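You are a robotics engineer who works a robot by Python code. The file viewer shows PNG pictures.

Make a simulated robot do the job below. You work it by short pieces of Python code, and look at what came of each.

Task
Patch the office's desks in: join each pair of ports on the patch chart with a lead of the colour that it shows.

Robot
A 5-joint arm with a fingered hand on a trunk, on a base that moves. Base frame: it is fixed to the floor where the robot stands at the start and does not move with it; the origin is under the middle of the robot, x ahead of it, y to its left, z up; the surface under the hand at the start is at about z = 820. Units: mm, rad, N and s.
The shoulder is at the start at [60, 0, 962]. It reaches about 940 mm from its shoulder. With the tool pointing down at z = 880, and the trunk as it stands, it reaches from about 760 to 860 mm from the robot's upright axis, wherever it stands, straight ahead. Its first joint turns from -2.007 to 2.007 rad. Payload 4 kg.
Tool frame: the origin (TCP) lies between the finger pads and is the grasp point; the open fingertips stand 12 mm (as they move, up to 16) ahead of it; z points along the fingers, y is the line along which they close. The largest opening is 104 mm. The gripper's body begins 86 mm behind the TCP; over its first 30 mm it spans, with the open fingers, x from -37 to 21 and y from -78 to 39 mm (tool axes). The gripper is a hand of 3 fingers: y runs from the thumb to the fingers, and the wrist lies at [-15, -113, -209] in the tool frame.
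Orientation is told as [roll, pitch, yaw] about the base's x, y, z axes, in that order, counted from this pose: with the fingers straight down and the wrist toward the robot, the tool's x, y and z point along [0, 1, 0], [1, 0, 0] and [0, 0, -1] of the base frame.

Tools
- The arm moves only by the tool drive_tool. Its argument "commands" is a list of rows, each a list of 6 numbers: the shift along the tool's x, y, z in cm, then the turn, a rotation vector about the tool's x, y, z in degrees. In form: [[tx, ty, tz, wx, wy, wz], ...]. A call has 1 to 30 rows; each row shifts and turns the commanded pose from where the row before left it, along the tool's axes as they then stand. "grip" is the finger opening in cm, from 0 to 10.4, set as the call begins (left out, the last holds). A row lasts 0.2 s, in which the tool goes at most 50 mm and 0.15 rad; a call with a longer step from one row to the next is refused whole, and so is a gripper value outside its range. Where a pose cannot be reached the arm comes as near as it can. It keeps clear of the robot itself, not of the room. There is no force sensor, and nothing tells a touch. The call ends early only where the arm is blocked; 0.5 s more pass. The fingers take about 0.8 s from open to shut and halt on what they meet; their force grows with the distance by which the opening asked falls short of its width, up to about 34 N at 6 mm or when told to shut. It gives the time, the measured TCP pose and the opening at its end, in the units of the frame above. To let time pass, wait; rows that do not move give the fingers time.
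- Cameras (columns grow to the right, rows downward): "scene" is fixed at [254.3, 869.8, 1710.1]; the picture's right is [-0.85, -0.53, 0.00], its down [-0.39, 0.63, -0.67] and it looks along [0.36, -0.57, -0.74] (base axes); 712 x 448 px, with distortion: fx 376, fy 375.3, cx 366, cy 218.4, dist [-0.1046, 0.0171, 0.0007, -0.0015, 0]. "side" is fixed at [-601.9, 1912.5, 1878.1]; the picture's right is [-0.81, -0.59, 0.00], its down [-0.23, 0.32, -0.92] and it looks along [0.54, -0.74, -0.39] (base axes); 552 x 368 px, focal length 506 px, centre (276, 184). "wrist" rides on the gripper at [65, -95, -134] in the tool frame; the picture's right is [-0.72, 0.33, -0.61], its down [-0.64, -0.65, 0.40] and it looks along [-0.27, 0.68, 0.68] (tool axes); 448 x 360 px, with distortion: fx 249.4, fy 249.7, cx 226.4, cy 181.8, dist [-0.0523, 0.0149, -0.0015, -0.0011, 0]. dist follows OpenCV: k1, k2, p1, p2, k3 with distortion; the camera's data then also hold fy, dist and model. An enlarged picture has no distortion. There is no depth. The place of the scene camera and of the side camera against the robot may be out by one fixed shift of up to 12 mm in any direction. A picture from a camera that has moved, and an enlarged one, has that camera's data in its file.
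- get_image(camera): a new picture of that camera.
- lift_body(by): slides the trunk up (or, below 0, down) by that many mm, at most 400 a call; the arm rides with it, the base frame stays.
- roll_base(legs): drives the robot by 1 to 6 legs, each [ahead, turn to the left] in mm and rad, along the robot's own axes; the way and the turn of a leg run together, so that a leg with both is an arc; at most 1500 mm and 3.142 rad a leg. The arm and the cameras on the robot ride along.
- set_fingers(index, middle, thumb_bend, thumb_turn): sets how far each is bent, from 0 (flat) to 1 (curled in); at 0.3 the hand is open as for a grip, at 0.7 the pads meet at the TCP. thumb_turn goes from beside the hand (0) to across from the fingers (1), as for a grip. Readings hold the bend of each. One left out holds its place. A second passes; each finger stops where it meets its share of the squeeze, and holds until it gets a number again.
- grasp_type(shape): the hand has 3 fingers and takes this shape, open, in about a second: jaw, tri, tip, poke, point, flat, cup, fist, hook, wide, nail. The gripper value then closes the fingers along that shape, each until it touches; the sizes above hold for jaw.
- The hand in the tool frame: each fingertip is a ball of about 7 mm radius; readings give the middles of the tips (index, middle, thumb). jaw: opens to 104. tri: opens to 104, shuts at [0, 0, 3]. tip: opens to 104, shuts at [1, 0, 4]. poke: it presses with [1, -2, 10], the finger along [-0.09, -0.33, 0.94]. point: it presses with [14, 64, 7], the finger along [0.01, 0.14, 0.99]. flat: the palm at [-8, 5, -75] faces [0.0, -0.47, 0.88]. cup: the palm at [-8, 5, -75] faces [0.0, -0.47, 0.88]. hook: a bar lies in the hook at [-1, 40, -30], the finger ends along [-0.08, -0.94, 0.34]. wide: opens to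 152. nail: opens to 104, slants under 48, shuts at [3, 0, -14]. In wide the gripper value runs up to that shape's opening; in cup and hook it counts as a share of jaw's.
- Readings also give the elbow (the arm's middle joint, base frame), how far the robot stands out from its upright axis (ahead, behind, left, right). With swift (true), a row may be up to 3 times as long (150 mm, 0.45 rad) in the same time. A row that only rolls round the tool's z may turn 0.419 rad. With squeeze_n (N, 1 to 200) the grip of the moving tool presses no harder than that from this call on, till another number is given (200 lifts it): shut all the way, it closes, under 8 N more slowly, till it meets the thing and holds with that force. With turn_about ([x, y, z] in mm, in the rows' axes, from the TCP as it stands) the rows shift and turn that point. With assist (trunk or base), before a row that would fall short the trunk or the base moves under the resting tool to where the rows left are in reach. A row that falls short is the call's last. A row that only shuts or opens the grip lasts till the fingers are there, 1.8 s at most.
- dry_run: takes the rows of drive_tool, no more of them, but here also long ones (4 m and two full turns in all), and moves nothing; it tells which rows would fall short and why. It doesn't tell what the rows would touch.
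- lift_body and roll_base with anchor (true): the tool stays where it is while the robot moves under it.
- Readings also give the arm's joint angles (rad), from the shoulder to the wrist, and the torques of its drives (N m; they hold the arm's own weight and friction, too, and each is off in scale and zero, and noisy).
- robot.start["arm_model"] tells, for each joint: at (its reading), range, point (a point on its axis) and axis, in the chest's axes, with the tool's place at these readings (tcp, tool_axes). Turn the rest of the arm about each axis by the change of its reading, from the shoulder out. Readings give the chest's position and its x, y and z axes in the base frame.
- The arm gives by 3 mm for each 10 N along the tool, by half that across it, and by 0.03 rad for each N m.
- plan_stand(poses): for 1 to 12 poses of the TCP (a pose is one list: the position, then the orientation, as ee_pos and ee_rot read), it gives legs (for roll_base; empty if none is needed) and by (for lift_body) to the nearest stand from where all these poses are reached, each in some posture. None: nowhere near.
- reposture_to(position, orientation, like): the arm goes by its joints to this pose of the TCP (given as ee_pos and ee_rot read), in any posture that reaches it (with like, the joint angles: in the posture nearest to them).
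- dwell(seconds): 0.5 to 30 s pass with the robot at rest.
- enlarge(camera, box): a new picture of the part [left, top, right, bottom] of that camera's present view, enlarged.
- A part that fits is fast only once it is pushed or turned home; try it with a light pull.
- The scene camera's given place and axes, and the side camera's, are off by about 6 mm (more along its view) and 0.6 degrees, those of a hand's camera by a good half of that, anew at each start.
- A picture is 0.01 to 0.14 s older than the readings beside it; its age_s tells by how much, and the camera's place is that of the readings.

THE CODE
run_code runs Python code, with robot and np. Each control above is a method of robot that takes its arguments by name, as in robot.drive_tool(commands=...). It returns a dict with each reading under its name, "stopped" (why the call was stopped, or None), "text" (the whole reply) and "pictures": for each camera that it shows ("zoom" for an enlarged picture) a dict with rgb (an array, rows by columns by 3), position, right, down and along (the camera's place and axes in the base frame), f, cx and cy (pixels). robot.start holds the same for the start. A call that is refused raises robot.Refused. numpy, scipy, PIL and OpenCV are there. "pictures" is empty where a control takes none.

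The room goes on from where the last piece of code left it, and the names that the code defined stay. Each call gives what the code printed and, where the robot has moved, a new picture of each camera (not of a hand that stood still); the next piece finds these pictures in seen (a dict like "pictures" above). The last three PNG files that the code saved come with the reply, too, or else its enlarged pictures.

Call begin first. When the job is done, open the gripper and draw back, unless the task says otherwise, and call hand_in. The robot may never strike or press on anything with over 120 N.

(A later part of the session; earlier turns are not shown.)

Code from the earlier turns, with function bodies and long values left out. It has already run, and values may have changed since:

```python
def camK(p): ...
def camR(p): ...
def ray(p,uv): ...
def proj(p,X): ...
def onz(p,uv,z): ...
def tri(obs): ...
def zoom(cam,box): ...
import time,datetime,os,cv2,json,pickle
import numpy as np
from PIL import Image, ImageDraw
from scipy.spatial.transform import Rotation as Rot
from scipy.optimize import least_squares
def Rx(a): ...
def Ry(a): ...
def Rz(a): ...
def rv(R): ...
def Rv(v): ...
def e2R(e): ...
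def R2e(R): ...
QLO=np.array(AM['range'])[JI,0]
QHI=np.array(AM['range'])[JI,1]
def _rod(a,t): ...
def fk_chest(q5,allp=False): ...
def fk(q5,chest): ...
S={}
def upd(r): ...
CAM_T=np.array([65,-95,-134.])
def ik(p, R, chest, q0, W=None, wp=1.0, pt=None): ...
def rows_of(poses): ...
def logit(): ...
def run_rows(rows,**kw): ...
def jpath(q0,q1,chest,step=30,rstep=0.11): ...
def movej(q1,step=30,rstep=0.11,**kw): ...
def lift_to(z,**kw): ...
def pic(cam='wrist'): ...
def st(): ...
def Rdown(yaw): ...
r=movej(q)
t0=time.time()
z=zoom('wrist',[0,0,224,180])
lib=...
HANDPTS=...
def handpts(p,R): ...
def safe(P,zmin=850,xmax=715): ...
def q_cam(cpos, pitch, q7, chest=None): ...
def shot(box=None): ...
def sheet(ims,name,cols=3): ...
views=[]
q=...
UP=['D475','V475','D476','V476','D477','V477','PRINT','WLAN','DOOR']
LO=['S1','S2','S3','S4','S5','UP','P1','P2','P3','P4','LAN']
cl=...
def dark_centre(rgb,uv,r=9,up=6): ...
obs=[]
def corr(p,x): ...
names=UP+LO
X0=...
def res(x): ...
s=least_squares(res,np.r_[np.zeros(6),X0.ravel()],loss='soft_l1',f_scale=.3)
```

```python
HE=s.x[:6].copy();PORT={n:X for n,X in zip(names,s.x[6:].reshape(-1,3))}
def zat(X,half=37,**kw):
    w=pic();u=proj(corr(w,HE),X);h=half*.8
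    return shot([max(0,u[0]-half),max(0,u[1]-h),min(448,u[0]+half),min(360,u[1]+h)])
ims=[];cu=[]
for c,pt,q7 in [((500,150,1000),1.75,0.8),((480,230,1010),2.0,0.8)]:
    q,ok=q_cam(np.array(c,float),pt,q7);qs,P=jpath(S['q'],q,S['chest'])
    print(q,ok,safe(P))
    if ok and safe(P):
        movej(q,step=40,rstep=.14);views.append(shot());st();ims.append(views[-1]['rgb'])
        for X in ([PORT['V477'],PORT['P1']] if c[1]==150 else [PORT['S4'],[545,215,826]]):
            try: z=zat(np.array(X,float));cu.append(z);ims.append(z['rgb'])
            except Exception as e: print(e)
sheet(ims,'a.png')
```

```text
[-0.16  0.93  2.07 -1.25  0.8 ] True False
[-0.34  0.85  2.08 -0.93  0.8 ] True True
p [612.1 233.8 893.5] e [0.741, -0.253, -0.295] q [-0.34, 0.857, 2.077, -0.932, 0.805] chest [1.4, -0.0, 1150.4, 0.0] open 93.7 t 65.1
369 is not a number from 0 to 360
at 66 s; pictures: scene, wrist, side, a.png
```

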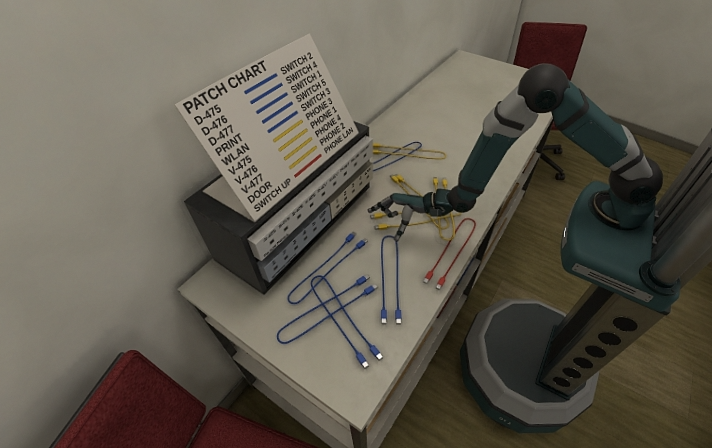

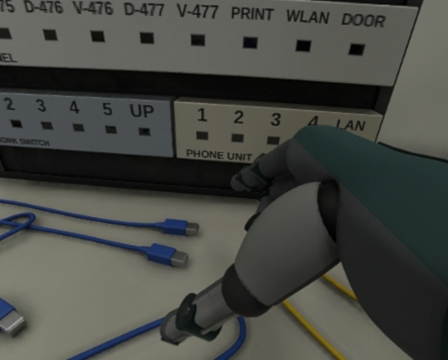

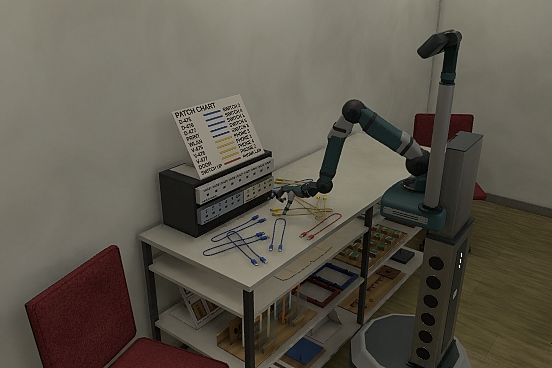

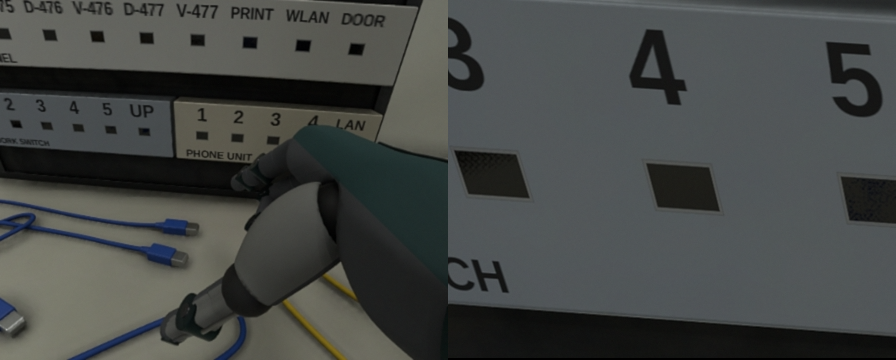

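```python
zz=[shot([175,12,249,72]),shot([180,105,254,165]),shot([135,212,209,272]),shot([0,285,74,345])]
sheet([cv2.resize(z['rgb'],None,fx=1.5,fy=1.5,interpolation=cv2.INTER_CUBIC) for z in zz],'a.png',2)
def rectify(p,o,ex,ey,w,h,s):
    u,v=np.meshgrid((np.arange(int(w*s))+.5)/s-w/2,(np.arange(int(h*s))+.5)/s-h/2)
    X=np.array(o,float)+u.reshape(-1,1)*np.array(ex,float)+v.reshape(-1,1)*np.array(ey,float)
    Xc=(X-p['position'])@camR(p);x=Xc[:,0]/Xc[:,2];y=Xc[:,1]/Xc[:,2]
    K,d=camK(p);r2=x*x+y*y;k=1+d[0]*r2+d[1]*r2*r2
    xd=x*k+2*d[2]*x*y+d[3]*(r2+2*x*x);yd=y*k+d[2]*(r2+2*y*y)+2*d[3]*x*y
    mx=(xd*K[0,0]+K[0,2]);my=(yd*K[1,1]+K[1,2]);mx[Xc[:,2]<=0]=-9
    return cv2.remap(p['rgb'],mx.reshape(u.shape).astype(np.float32),my.reshape(u.shape).astype(np.float32),cv2.INTER_CUBIC)
RY=np.radians(-2.2);ND=np.array([np.cos(RY),np.sin(RY),0]);NL=np.array([-np.sin(RY),np.cos(RY),0]);EZ=np.array([0,0,1.])
sheet([rectify(corr(zz[0],HE),PORT['V477'],-NL,-EZ,24,20,20),rectify(corr(zz[1],HE),PORT['P1'],-NL,-EZ,24,20,20)],'b.png')
```

```text
at 68 s; pictures: a.png, b.png
```

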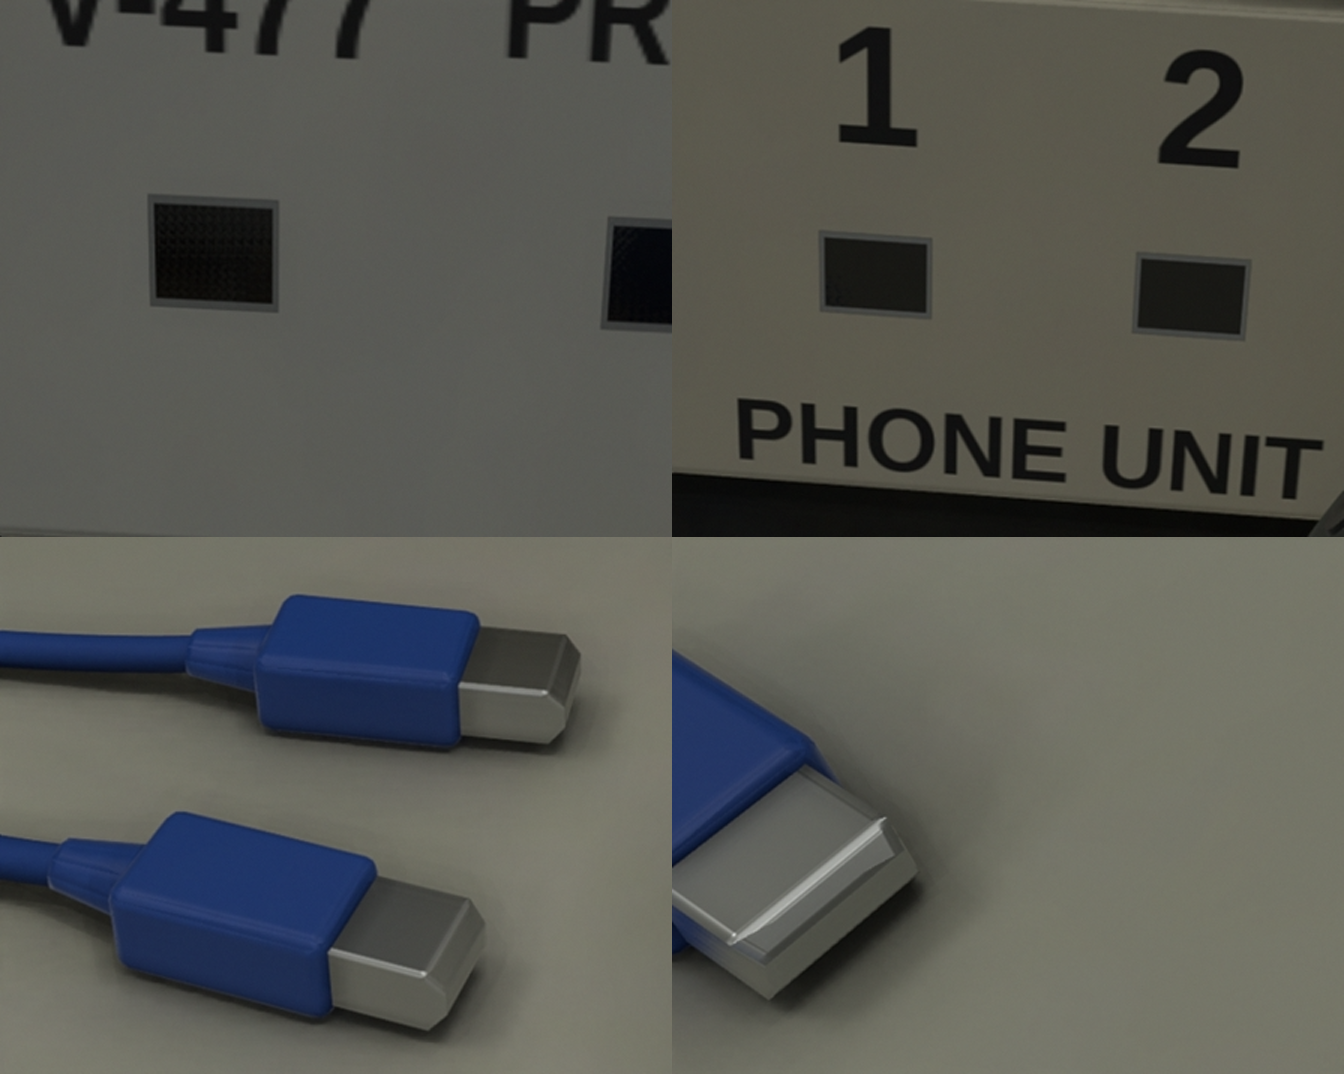

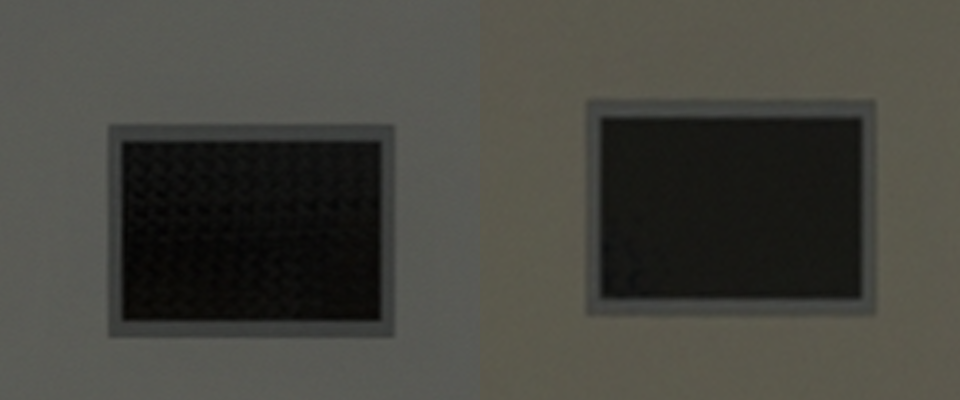

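```python
top=[]
def go_q(q,zmin=850,xmax=715,step=40,rstep=.14):
    qs,P=jpath(S['q'],q,S['chest'])
    assert safe(P,zmin,xmax),'unsafe path'
    return movej(q,step=step,rstep=rstep)
q,ok=q_cam(np.array([480,230,1150.]),2.3,0.8);go_q(q)
for c,pt,q7 in [((430,420,1250),3.0,1.6),((480,330,1200),3.1,-0.5),((500,150,1250),3.1,1.2),((520,-60,1250),3.1,0.0),((600,-150,1200),2.9,0.5)]:
    q,ok=q_cam(np.array(c,float),pt,q7);print(q,ok)
    if ok:
        go_q(q);top.append(shot())
sheet([v['rgb'] for v in top],'a.png')
```

```text
[-0.8   0.33  1.79  0.89  1.6 ] True
[-0.56  0.73  1.25  1.12 -0.5 ] True
[-0.2   0.12  2.03  0.94  1.2 ] True
[0.3  0.36 1.7  1.04 0.  ] True
[0.42 0.54 1.59 0.77 0.5 ] True
at 85 s; pictures: scene, wrist, side, a.png
```

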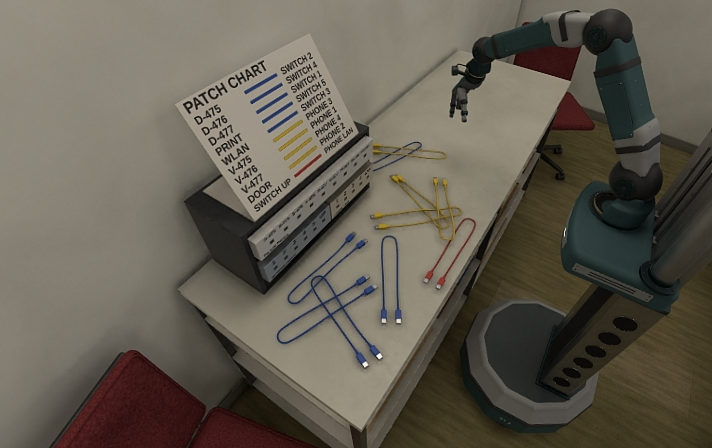

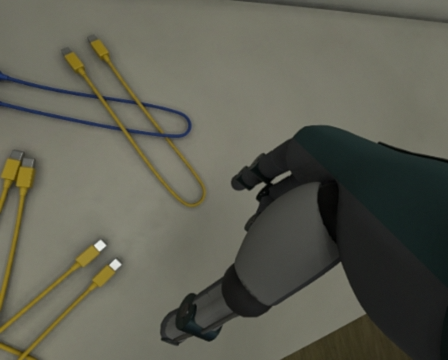

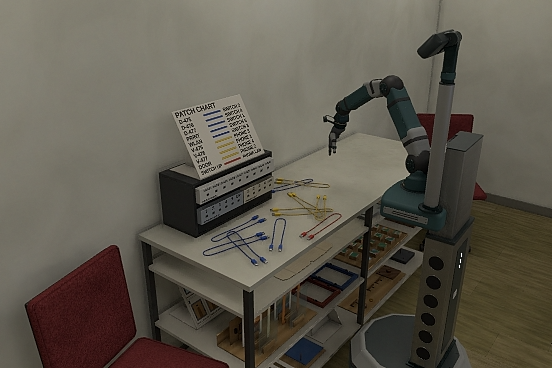

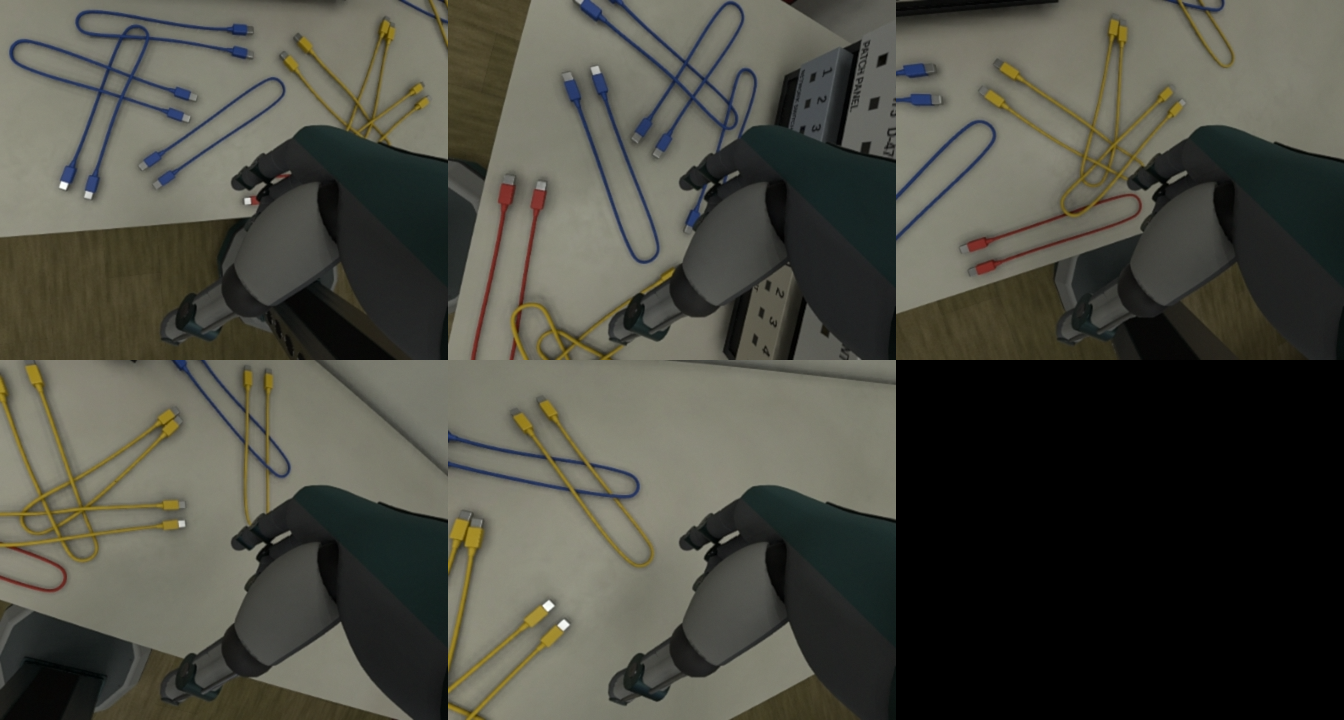

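```python
def cmask(rgb,col=None):
    a=rgb.astype(np.float32);r,g,b=a[...,0],a[...,1],a[...,2];s=r+g+b+1
    M={'b':((b-r)/s>0.22)&((b-g)/s>0.14)&(b>28),'y':((g-b)/s>0.215)&((r-b)/s>0.27)&(r>45)&(g/(r+1)>0.62),'r':((r-g)/s>0.24)&((r-b)/s>0.24)&(r>45)}
    return M[col] if col else M
def blobs(p,z=828,box=(330,1000,-350,720),s=2):
    x0,x1,y0,y1=box;o=[(x0+x1)/2,(y0+y1)/2,z]
    im=rectify(p,o,[0,-1,0],[-1,0,0],y1-y0,x1-x0,s);out=[]
    for c,m in cmask(im).items():
        k=cv2.getStructuringElement(cv2.MORPH_ELLIPSE,(int(11.5*s)|1,)*2)
        mo=cv2.morphologyEx(m.astype(np.uint8),cv2.MORPH_OPEN,k)
        n,lab,stt,cen=cv2.connectedComponentsWithStats(mo)
        for i in range(1,n):
            A=stt[i,4]/s/s
            if 250<A<800: out.append((c,np.array([x1-(cen[i,1]+.5)/s,y1-(cen[i,0]+.5)/s,z]),A))
    return out,im
allv=views+top
B=[]
for i,v in enumerate(allv):
    pv=corr(v,HE);o,_=blobs(pv)
    for c,X,A in o:
        u=proj(pv,X)
        if 12<u[0]<436 and 12<u[1]<348: B.append((i,c,X,u))
groups=[]
for b in B:
    for g in groups:
        if g[0][1]==b[1] and np.linalg.norm(g[0][2]-b[2])<12: g.append(b);break
    else: groups.append([b])
groups=[g for g in groups if len(g)>=2]
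for g in groups:
    X,e=tri([(corr(allv[i],HE),u) for i,c,_,u in g]);print(g[0][1],len(g),X,np.round(e,1))
```

```text
y 3 [ 851.51 -119.36  824.38] [2.4 0.8 1.6]
y 6 [670.45 160.88 828.51] [0.8 3.6 1.  1.9 0.9 2. ]
b 5 [698.57 287.29 826.22] [0.5 0.7 0.1 0.9 0.8]
b 6 [656.27 291.4  827.07] [1.6 1.1 0.2 0.6 1.1 0.9]
y 5 [582.29 -83.18 826.45] [0.3 0.6 0.2 0.8 0.9]
b 3 [584.73 398.89 830.28] [1.  0.8 0.2]
b 3 [550.5  413.69 830.47] [1.  0.9 0.3]
b 2 [467.07 583.46 829.13] [0.3 0.3]
b 2 [449.4 550.6 828.8] [0.2 0.2]
y 3 [635.42 193.81 824.6 ] [1.  0.5 0.7]
b 2 [479.54 455.17 827.11] [0.2 0.2]
b 2 [447.1  435.88 827.79] [0.2 0.2]
y 3 [552.12 -95.23 825.55] [0.8 0.2 1. ]
r 2 [430.79 284.14 824.32] [0.4 0.4]
r 2 [392.62 284.91 823.7 ] [0.5 0.5]
y 2 [ 870.77 -157.75  822.78] [0.5 0.5]
at 85 s; pictures: none, as the robot has not moved
```

```python
PL=[(g[0][1],tri([(corr(allv[i],HE),u) for i,c,_,u in g])[0]) for g in groups]
za=zoom('scene',[240,130,390,290]);zb=zoom('scene',[270,220,430,375]);zc=zoom('scene',[350,130,490,295])
sobs=[]
for n,uv in {'D475':(238,314),'V475':(278,278),'D476':(314,243),'V476':(349,211),'D477':(382,181),'V477':(413,152),'PRINT':(442,124),'WLAN':(470,99),'DOOR':(496,74),'S1':(248,386),'S3':(305,330),'S4':(331,304),'S5':(357,278),'P1':(420,217),'P2':(442,195),'P3':(463,174),'P4':(484,153),'LAN':(504,133)}.items():
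    u=dark_centre(za['rgb'],uv,r=11)
    if u is not None: sobs.append((za,PORT[n],u))
print(len(sobs))
for z in (zb,zc):
    for c,X,A in blobs(z)[0]:
        d=[np.linalg.norm(X[:2]-Y[:2])+1000*(c!=cc) for cc,Y in PL];k=int(np.argmin(d))
        if d[k]<16: Y=PL[k][1].copy();Y[2]=826;sobs.append((z,Y,proj(z,X)))
print(len(sobs))
s2=least_squares(lambda x:np.r_[np.concatenate([proj(corr(z,x),X)-u for z,X,u in sobs]),x[:3]/10,x[3:]/10],np.zeros(6),loss='soft_l1')
SC=s2.x;print(SC,np.round(s2.fun[:-6].reshape(-1,2),1).T)
def grid(im,box,s,step=100):
    x0,x1,y0,y1=box;im=im.copy()
    for x in range(int(np.ceil(x0/step))*step,int(x1)+1,step):
        v=int((x1-x)*s);cv2.line(im,(0,v),(8,v),(255,255,255),1);cv2.putText(im,str(x),(10,v+4),0,.4,(255,255,255),1)
        for y in range(int(np.ceil(y0/step))*step,int(y1)+1,step):
            cv2.drawMarker(im,(int((y1-y)*s),v),(255,255,255),cv2.MARKER_CROSS,5,1)
    for y in range(int(np.ceil(y0/step))*step,int(y1)+1,step):
        cv2.putText(im,str(y),(int((y1-y)*s)-12,im.shape[0]-4),0,.4,(255,255,255),1)
    return im
def topview(p,box,s=1,z=826):
    x0,x1,y0,y1=box
    return rectify(p,[(x0+x1)/2,(y0+y1)/2,z],[0,-1,0],[-1,0,0],y1-y0,x1-x0,s)
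def bright(im,g=1.5): return np.clip(im.astype(np.float32)*g,0,255).astype(np.uint8)
zf=zoom('scene',[170,110,510,440]);box=(300,1000,-350,780)
im=topview(corr(zf,SC),box)
for z in (zb,zc):
    t=topview(corr(z,SC),box);m=cv2.erode((t.sum(2)>0).astype(np.uint8),np.ones((5,5)))>0;im[m]=t[m]
Image.fromarray(grid(bright(im),box,1)).save('a.png')
zch=zoom('scene',[170,25,370,225])
src=np.float32([[152,182],[448,31],[555,254],[335,443]]);H=cv2.getPerspectiveTransform(src,np.float32([[0,0],[600,0],[600,480],[0,480]]))
Image.fromarray(bright(cv2.warpPerspective(zch['rgb'],H,(600,480)))).save('b.png')
```

```text
18
19
[ -2.17  -5.86  -5.6   -2.5  -13.39   7.94] [[ 0.2 -0.9  0.   0.   0.4  0.9  0.1  0.8  0.5 -0.5 -0.1 -2.4 -2.2 -1.2 -0.9  0.5  0.3  0.4  1.4]
 [ 0.1  0.1  0.   0.1  0.1  0.1 -0.3  0.3  0.3 -0.3 -0.3  0.5  0.4  0.2  0.1 -0.1 -0.1 -0.1 -1.4]]
at 90 s; pictures: a.png, b.png
```

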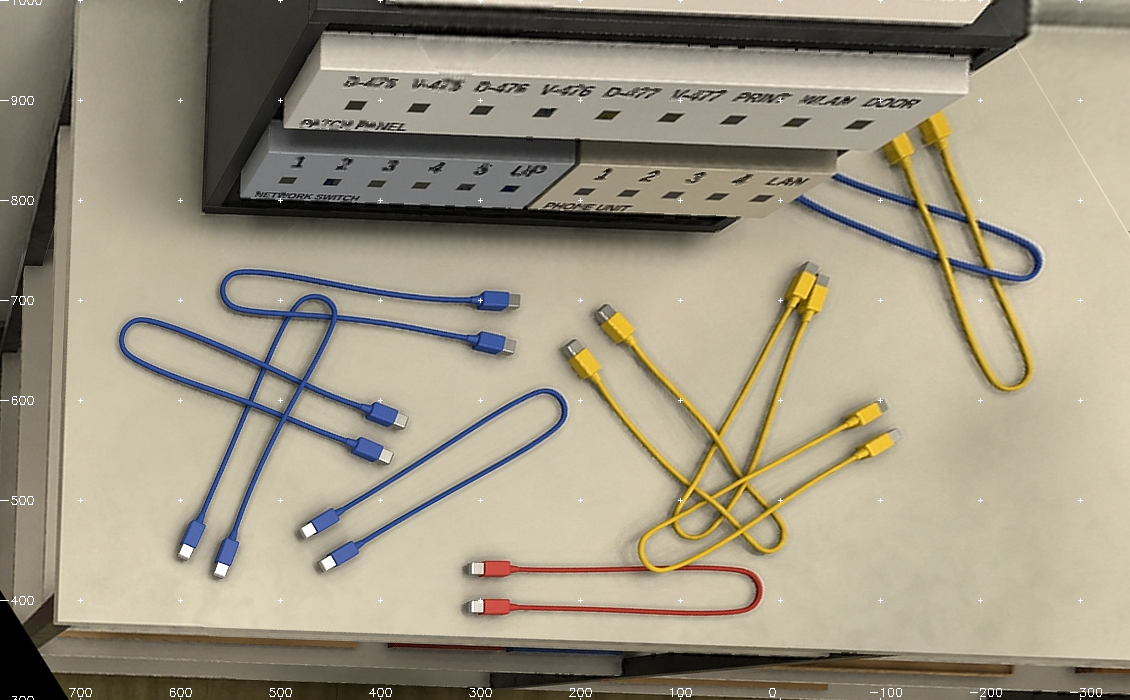

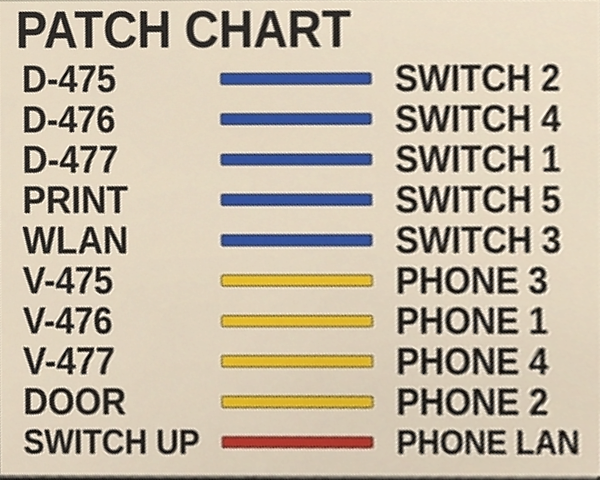

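```python
pickle.dump(dict(HE=HE,SC=SC,PORT=PORT),open('cal.pkl','wb'))
fl=[]
q=np.array([-1.3,0.2,1.6,0.6,0.8]);go_q(q);print(S['r']['stands out']);fl.append(shot())
q=np.array([-1.9,0.2,1.6,0.6,0.8]);go_q(q);print(S['r']['stands out']);fl.append(shot())
q=np.array([-1.6,0.0,1.8,1.5,0.8]);go_q(q);print(S['r']['stands out']);fl.append(shot())
sheet([v['rgb'] for v in fl],'a.png')
box=(-700,1100,300,1900)
sheet([grid(bright(topview(corr(fl[0],HE),box,.3,z=450)),box,.3,200),grid(bright(topview(corr(fl[1],HE),box,.3,z=0)),box,.3,200)],'b.png')
```

```text
[286.0, 286.0, 646.0, 326.0]
STOP None ["out of reach, approached as far as the arm can: row 9 (row 9: the arm would meet the robot's body; short by 9.0 mm and 0.017 rad)"]
[286.0, 286.0, 640.0, 326.0]
[286.0, 286.0, 440.0, 326.0]
at 103 s; pictures: scene, wrist, side, a.png, b.png
```

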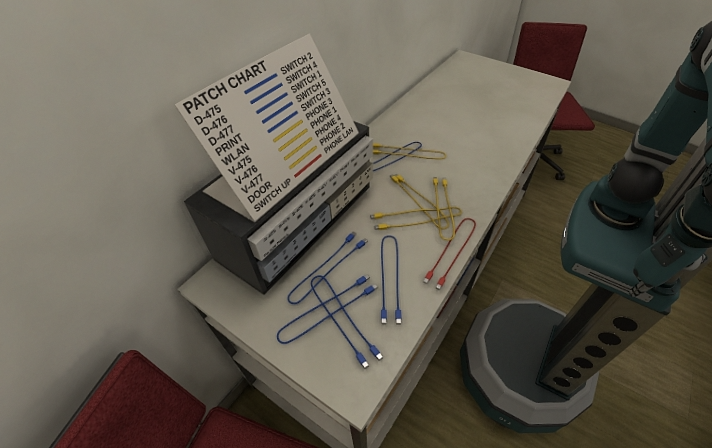

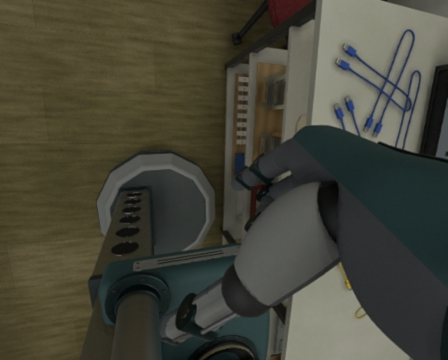

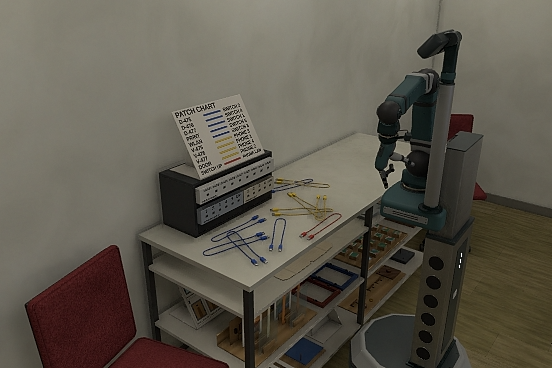

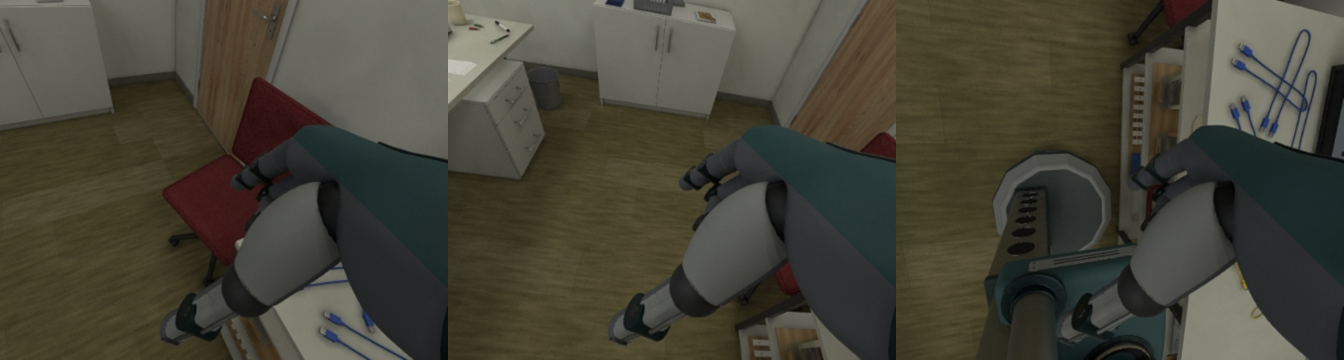

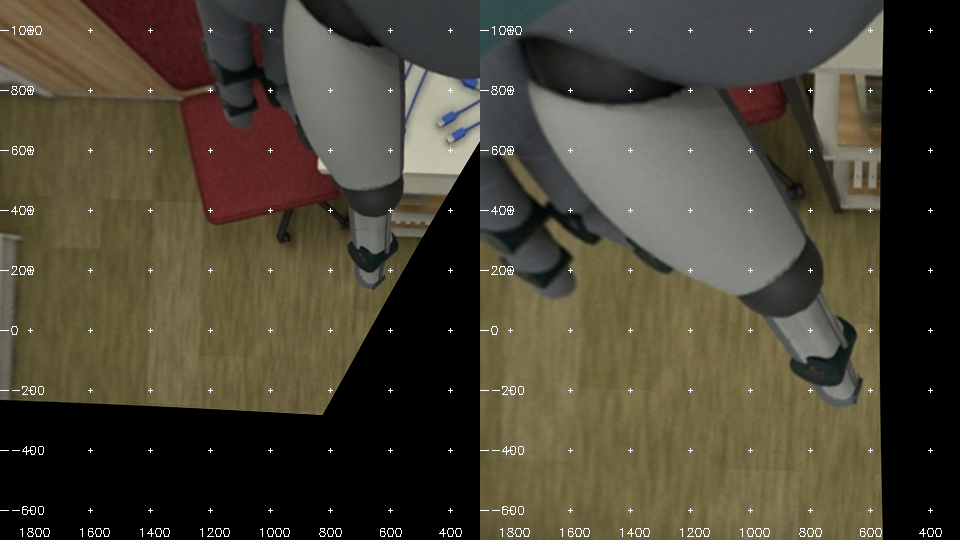

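```python
go_q(np.array([-1.0,0.2,1.7,1.2,0.8]))
q,ok=q_cam(np.array([440,470,1060.]),3.1,-0.6);print(q,ok);go_q(q);st()
za1=zat(np.array([479,455,826.]));za2=zat(np.array([447,436,826.]))
hd=np.radians(122);d=np.array([np.cos(hd),np.sin(hd),0]);n=np.array([-d[1],d[0],0])
sheet([bright(za1['rgb']),bright(za2['rgb'])],'a.png')
sheet([bright(rectify(corr(za1,HE),[479,455,830.],d,-n,70,30,14)),bright(rectify(corr(za2,HE),[447,436,830.],d,-n,70,30,14))],'b.png',1)
print(corr(za1,HE)['position'])
```

```text
[-0.81  1.2   0.78  1.12 -0.6 ] True
p [506.9 456.6 897.2] e [-0.029, 0.61, 1.398] q [-0.808, 1.176, 0.819, 1.105, -0.607] chest [-0.3, 0.0, 1150.7, 0.0] open 93.7 t 110.1
[ 440.72  471.22 1055.47]
at 111 s; pictures: scene, wrist, side, a.png, b.png
```

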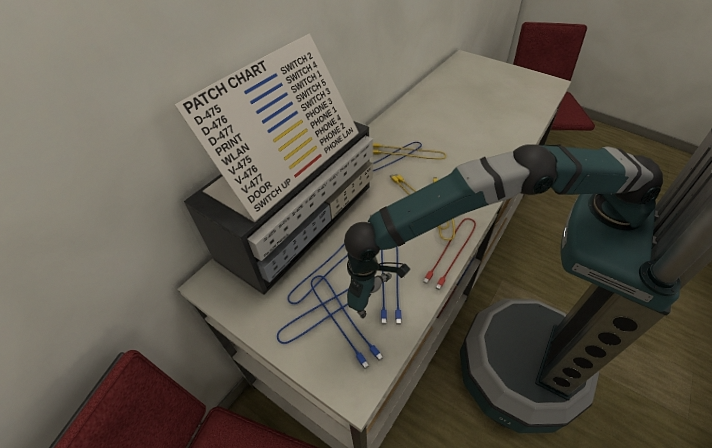

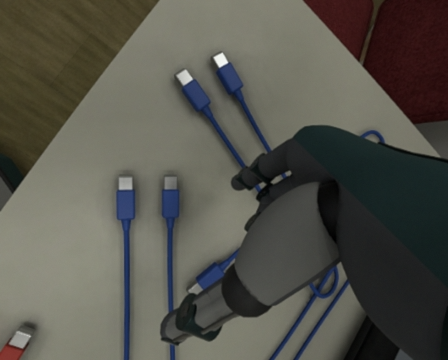

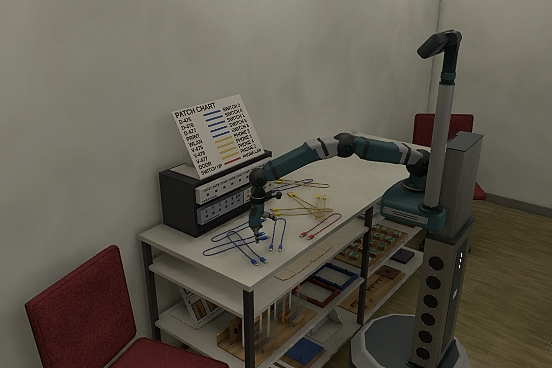

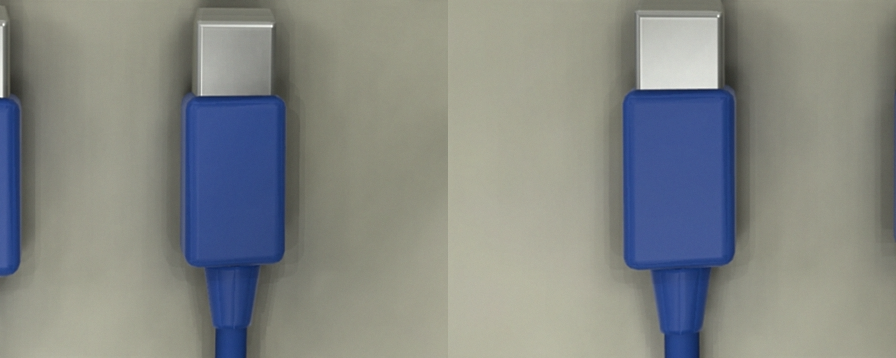

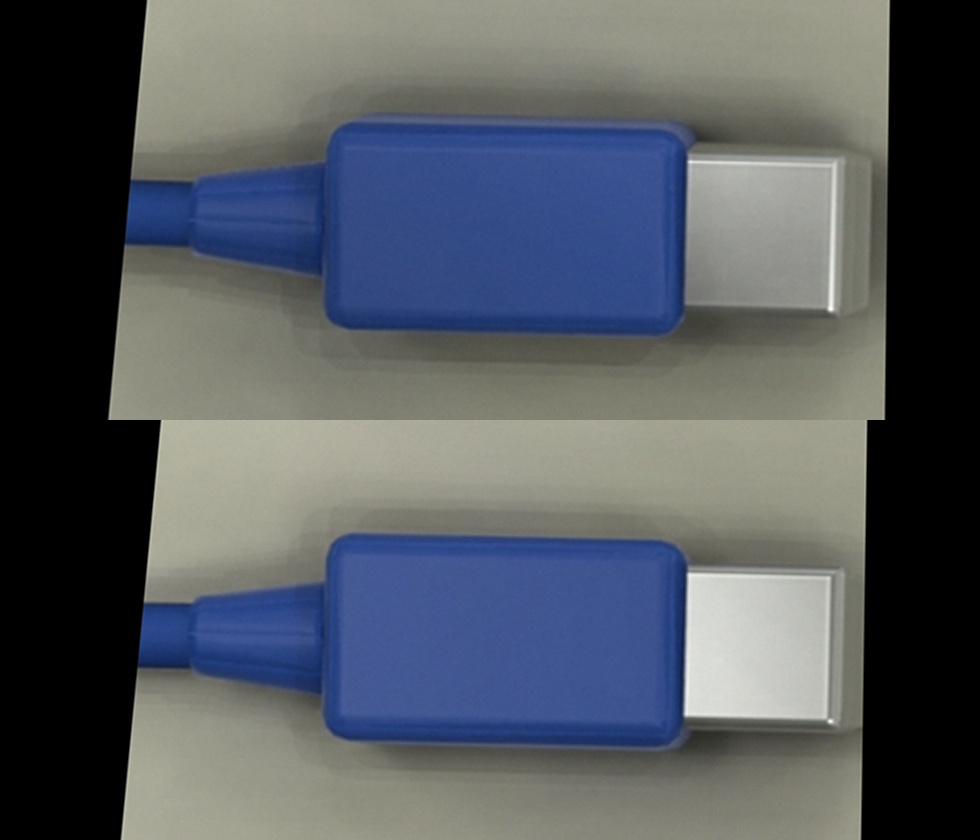

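```python
lib=r'''
DIM=dict(L=13.,W=7.5,H=6.,r=1.8,tw=5.85,th=4.,tl=27.,tc=2.4,te=1.8)
_sp=np.array([[np.cos(a)*np.cos(b),np.sin(a)*np.cos(b),np.sin(b)] for a in np.linspace(0,np.pi/2,5) for b in np.linspace(0,np.pi/2,5)])
_sg=np.array([[a,b,c] for a in(1,-1) for b in(1,-1) for c in(1,-1)],float)
def parts(D=None):
    D=D or DIM
    body=np.concatenate([s*(np.array([D['L'],D['W'],D['H']])-D['r']+D['r']*_sp) for s in _sg])
    an=np.linspace(0,2*np.pi,20,endpoint=False)
    rel=np.concatenate([np.c_[np.full(20,x),r*np.cos(an),r*np.sin(an)] for x,r in((-D['L'],4.2),(-D['L']-10,2.7))])
    tip=np.array([[x,a*D['tw'],b*h] for x,h in((D['L'],D['th']),(D['tl']-D['tc'],D['th']),(D['tl'],D['te'])) for a in(1,-1) for b in(1,-1)])
    return body,rel,tip
def cscore(rgb,col):
    a=cv2.GaussianBlur(rgb.astype(np.float32),(0,0),.8);r,g,b=a[...,0],a[...,1],a[...,2];s=r+g+b+12
    return {'b':(b-r)/s+.05,'y':((r+g)/2-b)/s-.05,'r':(r-g)/s}[col]
def pj(p,X):
    if 'dist' in p: return proj(p,X)
    Xc=(X-p['position'])@camR(p);return Xc[...,:2]/Xc[...,2:]*p['f']+np.array([p['cx'],p['cy']])
def hull(u):
    return cv2.convexHull(u.astype(np.float32),returnPoints=False).ravel()
def inside(poly,u,m=0): 
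    poly=poly.astype(np.float32);return np.array([cv2.pointPolygonTest(poly,(float(a),float(b)),True)>-m for a,b in u],bool)
def samples(p,c,R,D=None):
    Ps=parts(D);U=[pj(p,P@R.T+c) for P in Ps];Hs=[hull(u) for u in U];cam=R.T@(p['position']-c)
    scale=p['f']/np.linalg.norm(cam);out=[]
    for k in range(3):
        h=Hs[k];cen=U[k][h].mean(0);L=[]
        for i,j in zip(h,np.roll(h,-1)):
            e=U[k][j]-U[k][i];l=np.linalg.norm(e)
            if l<0.45*scale: continue
            n=np.array([e[1],-e[0]])/l
            if n@(U[k][i]-cen)<0:n=-n
            m=max(1,int(l/scale/0.8))
            for t in (np.arange(m)+.5)/m: L.append((k,i,j,t,*(U[k][i]+t*e),*n))
        L=np.array(L)
        if len(L)==0: continue
        u=L[:,4:6];keep=np.ones(len(L),bool)
        if k==0:
            keep&=~inside(U[1][Hs[1]],u,.6*scale)
            if cam[0]>13: keep&=~inside(U[2][Hs[2]],u,.6*scale)
        else: keep&=~inside(U[0][Hs[0]],u,.8*scale)
        if k==1:
            X=Ps[1][L[:,1].astype(int)]*(1-L[:,3:4])+Ps[1][L[:,2].astype(int)]*L[:,3:4];keep&=X[:,0]>-22.3
        out.append(L[keep])
    return np.concatenate(out),scale
def search(p,col,L,scale,rng,usetip=True):
    if '_cs'+col not in p:
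        p['_cs'+col]=cscore(p['rgb'],col);p['_g']=np.log(cv2.GaussianBlur(p['rgb'].astype(np.float32).mean(2),(0,0),.9)+12)
    t=np.arange(-rng*scale-2,rng*scale+2.01,.5);u=L[:,4:6];n=L[:,6:8]
    mx=(u[:,:1]+n[:,:1]*t).astype(np.float32);my=(u[:,1:]+n[:,1:]*t).astype(np.float32)
    cs=cv2.remap(p['_cs'+col],mx,my,cv2.INTER_LINEAR,borderMode=cv2.BORDER_REPLICATE);g=cv2.remap(p['_g'],mx,my,cv2.INTER_LINEAR,borderMode=cv2.BORDER_REPLICATE)
    dc=cs[:,:-4]-cs[:,4:];dg=np.abs(g[:,:-4]-g[:,4:]);tt=t[2:-2]
    tip=L[:,0]==2
    sc=np.where(tip[:,None],dg*np.exp(-.5*(tt/(0.7*scale))**2),dc*np.exp(-.5*(tt/(1.5*rng*scale))**2)*(cs[:,4:]<.22))
    k=sc.argmax(1);v=sc.max(1);off=tt[k]
    ok=np.where(tip,(v>.04)&usetip,v>.035)&(k>0)&(k<len(tt)-1)
    h,w=p['rgb'].shape[:2];ok&=(u[:,0]>3)&(u[:,0]<w-4)&(u[:,1]>3)&(u[:,1]<h-4)
    if p.get('occ') is not None:
        ok&=~p['occ'][np.clip(u[:,1].astype(int),0,h-1),np.clip(u[:,0].astype(int),0,w-1)]
    return u+n*off[:,None],ok
def fitplug(pics,col,c,R,flat=False,rngs=(6,4,2.5,1.5,1,.8),dims=(),prior=None,zc=826.,tipw=.7):
    c=np.array(c,float);D=dict(DIM)
    for rng in rngs:
        M=[]
        for p in pics:
            L,scale=samples(p,c,R,D);t,ok=search(p,col,L,scale,rng,rng<=1.5);M.append((p,L[ok],t[ok],scale,len(L)))
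        def f(x):
            c1=c+x[:3];R1=Rv(x[3:6]/20)@R;D1=dict(D)
            for k,dn in enumerate(dims): D1[dn]+=x[6+k]
            Ps=parts(D1);A=np.concatenate(Ps);o=np.cumsum([0]+[len(a) for a in Ps]);r=[]
            for p,L,t,scale,_ in M:
                b=o[L[:,0].astype(int)];X=A[b+L[:,1].astype(int)]*(1-L[:,3:4])+A[b+L[:,2].astype(int)]*L[:,3:4]
                r.append(((pj(p,X@R1.T+c1)-t)*L[:,6:8]).sum(1)/scale*np.array([1,.5,tipw])[L[:,0].astype(int)])
            r=np.concatenate(r);s=max(.12,rng/5);r=np.sign(r)*s*np.sqrt(np.log1p((r/s)**2))
            e=[x*.01]
            if flat: e.append(np.array([(c1[2]-zc)*flat,R1[2,0]*40,R1[2,1]*40]))
            if prior: e.append(prior(c1,R1))
            return np.concatenate([r]+e)
        s=least_squares(f,np.zeros(6+len(dims)),max_nfev=15);x=s.x
        c=c+x[:3];R=Rv(x[3:6]/20)@R
        for k,dn in enumerate(dims): D[dn]+=x[6+k]
    n=sum(len(m[1]) for m in M)
    return c,R,dict(n=n,of=sum(m[4] for m in M),rms=round(float(np.sqrt(np.mean(s.fun[:n]**2))),3),**{k:round(D[k],2) for k in dims})
def overlay(p,c,R,g=1.6,k=1,extra=None,D=None):
    im=cv2.resize(bright(p['rgb'],g),None,fx=k,fy=k,interpolation=cv2.INTER_CUBIC)
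    if c is not None:
        for P,colr in zip(parts(D),((0,255,0),(0,255,0),(255,0,255))):
            u=pj(p,P@R.T+c);cv2.polylines(im,[np.round(((u[hull(u)]+.5)*k-.5)*16).astype(np.int32)],True,colr,1,cv2.LINE_AA,4)
    for X in (extra or []):
        u=pj(p,np.array(X));cv2.polylines(im,[np.round(((u+.5)*k-.5)*16).astype(np.int32)],True,(0,255,255),1,cv2.LINE_AA,4)
    return im
def hd_of(R): return float(np.degrees(np.arctan2(R[1,0],R[0,0])))
def ypr(R): return np.round(Rot.from_matrix(R).as_euler('ZYX',degrees=True),1)
'''
open('lib4.py','w').write(lib);exec(lib)
ims=[]
for p,c,h,dm in [(za1,(479,455,826),122,('L','W','tw','tl')),(za2,(447,436,826),122,('L','W','tw','tl')),(zz[2],(698,287,826),-92,('H','th','tl','te')),(zz[2],(656,291,826),-98,('H','th','tl','te'))]:
    p=corr(p,HE);t0=time.time()
    c,R,inf=fitplug([p],'b',c,Rz(np.radians(h)),flat=1,dims=dm);print(c,ypr(R),inf,time.time()-t0)
    ims.append(overlay(p,c,R,D={**DIM,**{k:inf[k] for k in dm}},k=1.4))
sheet(ims,'a.png',2)
```

```text
[479.98 456.47 826.  ] [120.8   0.   -0.1] {'n': 136, 'of': 136, 'rms': 0.086, 'L': np.float64(12.48), 'W': np.float64(7.02), 'tw': np.float64(5.14), 'tl': np.float64(26.29)} 0.2960042953491211
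[447.13 436.99 826.  ] [121.1   0.    0.1] {'n': 128, 'of': 193, 'rms': 0.063, 'L': np.float64(12.48), 'W': np.float64(7.26), 'tw': np.float64(5.32), 'tl': np.float64(43.86)} 0.21110820770263672
[697.45 284.73 825.98] [-93.3   0.1   0. ] {'n': 136, 'of': 136, 'rms': 0.08, 'H': np.float64(5.55), 'th': np.float64(3.93), 'tl': np.float64(25.52), 'te': np.float64(1.43)} 0.22325992584228516
[655.9  289.24 825.96] [-103.7    0.     0.1] {'n': 139, 'of': 141, 'rms': 0.071, 'H': np.float64(5.51), 'th': np.float64(3.94), 'tl': np.float64(26.0), 'te': np.float64(1.0)} 0.20263457298278809
at 111 s; pictures: a.png
```

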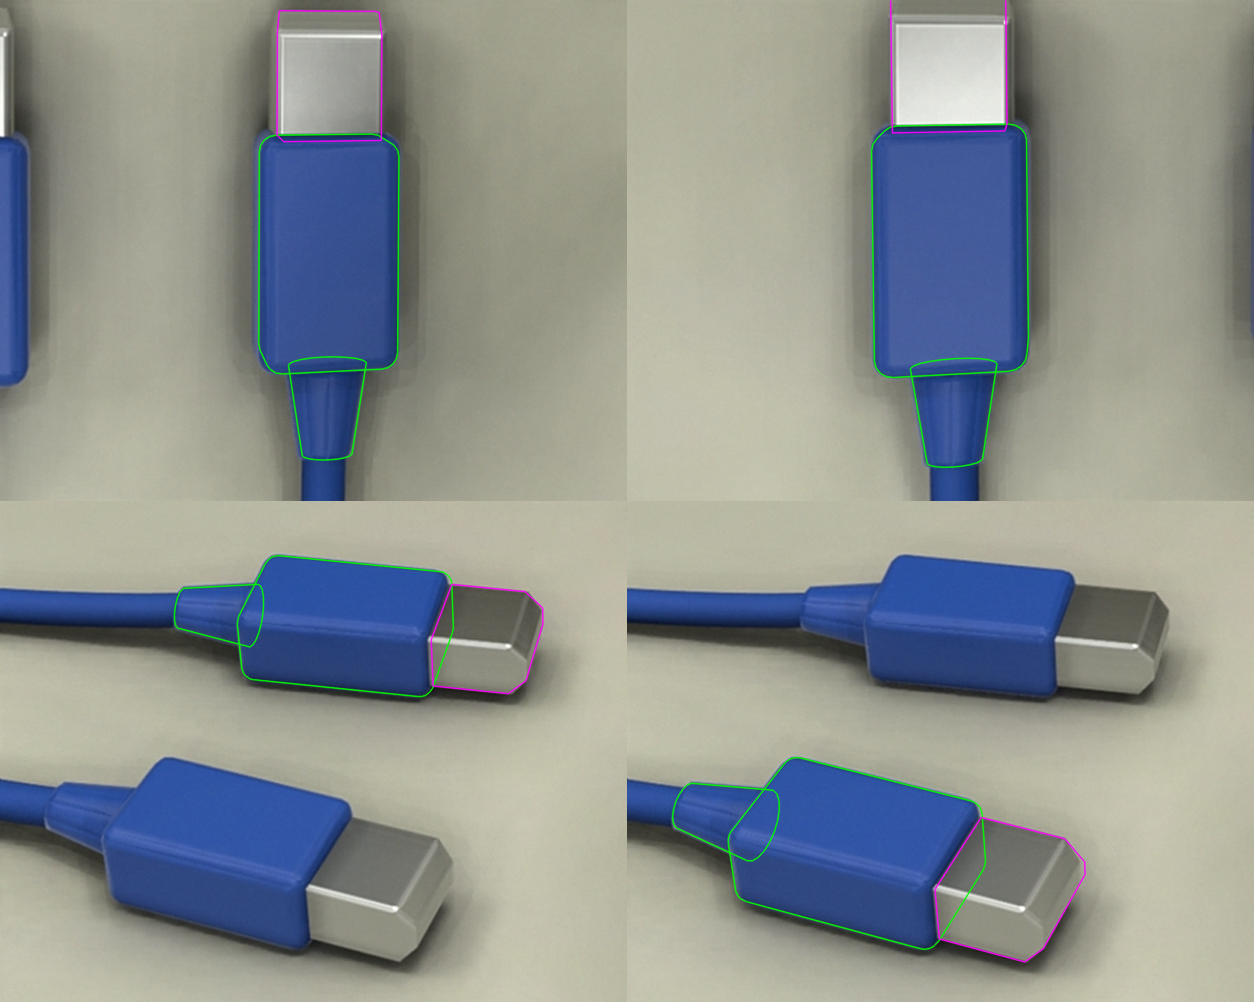

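```python
lib=r'''
DIM.update(L=12.7,W=7.4,H=5.7,tw=5.7,tl=26.0,te=1.3,th=3.95)
def cscore(rgb,col):
    a=cv2.GaussianBlur(rgb.astype(np.float32),(0,0),.7);r,g,b=a[...,0],a[...,1],a[...,2];s=r+g+b+12
    return np.minimum({'b':(b-r)/s+.03,'y':((r+g)/2-b)/s-.04,'r':(r-g)/s}[col],.24)
PIN=np.array([0.3,0,3.5]);ZT=820.
def Rgrasp(hd,phi,side=1):
    h=np.radians(hd);f=np.radians(phi);d=np.array([np.cos(h),np.sin(h),0]);Z=np.array([0,0,1.])
    z=np.sin(f)*d-np.cos(f)*Z;x=side*(np.cos(f)*d+np.sin(f)*Z)
    return np.c_[x,np.cross(z,x),z]
def chest_now():
    # chest pose that makes the model agree with the tool reading
    p,R=fk(S['q'],S['chest']);c=S['chest'].copy();c[:3]+=S['p']-p;return c,R.T@S['R']
def pinch(): return S['p']+S['R']@PIN
def Wfree(axis,w=200,wf=1):
    a=np.array(axis,float);a/=np.linalg.norm(a);return w*(np.eye(3)-np.outer(a,a))+wf*np.outer(a,a)
def solve(p,R,W=None,pt=PIN,q0=None):
    c,dR=chest_now()
    q,ep,er=ik(np.array(p,float),R@dR.T,c,S['q'] if q0 is None else q0,W,wp=20,pt=dR@pt)
    return q,ep,er
def plan_line(p,R=None,W=None,pt=PIN,step=20,rstep=.1):
    c,dR=chest_now();p0=S['p']+S['R']@pt;p=np.array(p,float);R=S['R'] if R is None else R
    q1,ep,er=solve(p,R,W,pt)
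    assert np.linalg.norm(ep)<1.5,('unreachable',ep,q1)
    R1=fk(q1,c)[1];Ra=fk(S['q'],c)[1];w=rv(R1@Ra.T)
    n=max(1,int(np.ceil(np.linalg.norm(p-p0)/step)),int(np.ceil(np.linalg.norm(w)/rstep)))
    for _ in range(4):
        qs=[S['q']]
        for k in range(1,n): qs.append(ik(p0+(p-p0)*k/n,Rv(w*k/n)@Ra,c,qs[-1],None,wp=20,pt=dR@pt)[0])
        qs.append(q1);P=[(a,B@dR) for a,B in (fk(q,c) for q in qs)]
        if max(np.linalg.norm(rv(a[1].T@b[1])) for a,b in zip(P[:-1],P[1:]))<.145 and max(np.linalg.norm(a[0]-b[0]) for a,b in zip(P[:-1],P[1:]))<48: break
        n*=2
    return qs,P,er
def line(p,R=None,W=None,pt=PIN,step=20,rstep=.1,hold=0,**kw):
    qs,P,er=plan_line(p,R,W,pt,step,rstep)
    run_rows(rows_of(P)+[[0]*6]*hold,**kw);return er
def rel(d,step=20,**kw): return line(pinch()+np.array(d,float),step=step,**kw)
def grip(g,**kw): return upd(robot.drive_tool(commands=[[0]*6],grip=g,**kw))
def tips(): return np.array(S['r']['fingertips'])
def tipsw(): return tips()@S['R'].T+S['p']
def phi_of(R): 
    return float(np.degrees(np.arccos(np.clip(-R[2,2],-1,1))))
def hand_clear(P,zmin=ZT+4):
    return min(handpts(p,R)[3:,2].min() for p,R in P)>zmin
'''
open('lib5.py','w').write(lib);exec(lib)
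p=corr(za1,HE);c,R,inf=fitplug([p],'b',(480,456,826),Rz(np.radians(121)),flat=1,dims=('L','W','tw','tl'));print(c,ypr(R),inf)
grip(2.8)
Rg=Rgrasp(hd_of(R),12);W=Wfree(Rg[:,1])
print(solve(c+[0,0,25],Rg,W))
er=line(c+[0,0,60],Rg,W);er=line(c+[0,0,25],Rg,W);st();print(er,pinch(),tipsw(),S['r']['joint torques'])
z=zat(c,60);sheet([overlay(corr(z,HE),c,R),bright(zoom('scene',[365,285,435,335])['rgb'])],'a.png')
```

```text
[479.59 456.63 826.01] [120.5  -0.    0. ] {'n': 136, 'of': 136, 'rms': 0.059, 'L': np.float64(12.87), 'W': np.float64(7.45), 'tw': np.float64(5.12), 'tl': np.float64(25.97)}
(array([-0.78,  0.86,  1.74, -0.13,  0.32]), array([-0.,  0.,  0.]), array([-0.01, -0.01, -0.  ]))
p [480.1 456.4 853.7] e [0.196, -0.001, 0.533] q [-0.785, 0.859, 1.744, -0.133, 0.318] chest [-0.1, 0.0, 1150.7, 0.0] open 27.5 t 118.2
[-0.01 -0.01 -0.  ] [479.61 457.24 850.33] [[498.36 467.37 849.78]
 [486.06 438.54 899.18]
 [460.21 445.05 850.48]] [-0.05, -19.57, -0.44, -7.26, 0.22, -0.47, -0.09]
at 118 s; pictures: scene, wrist, side, a.png
```

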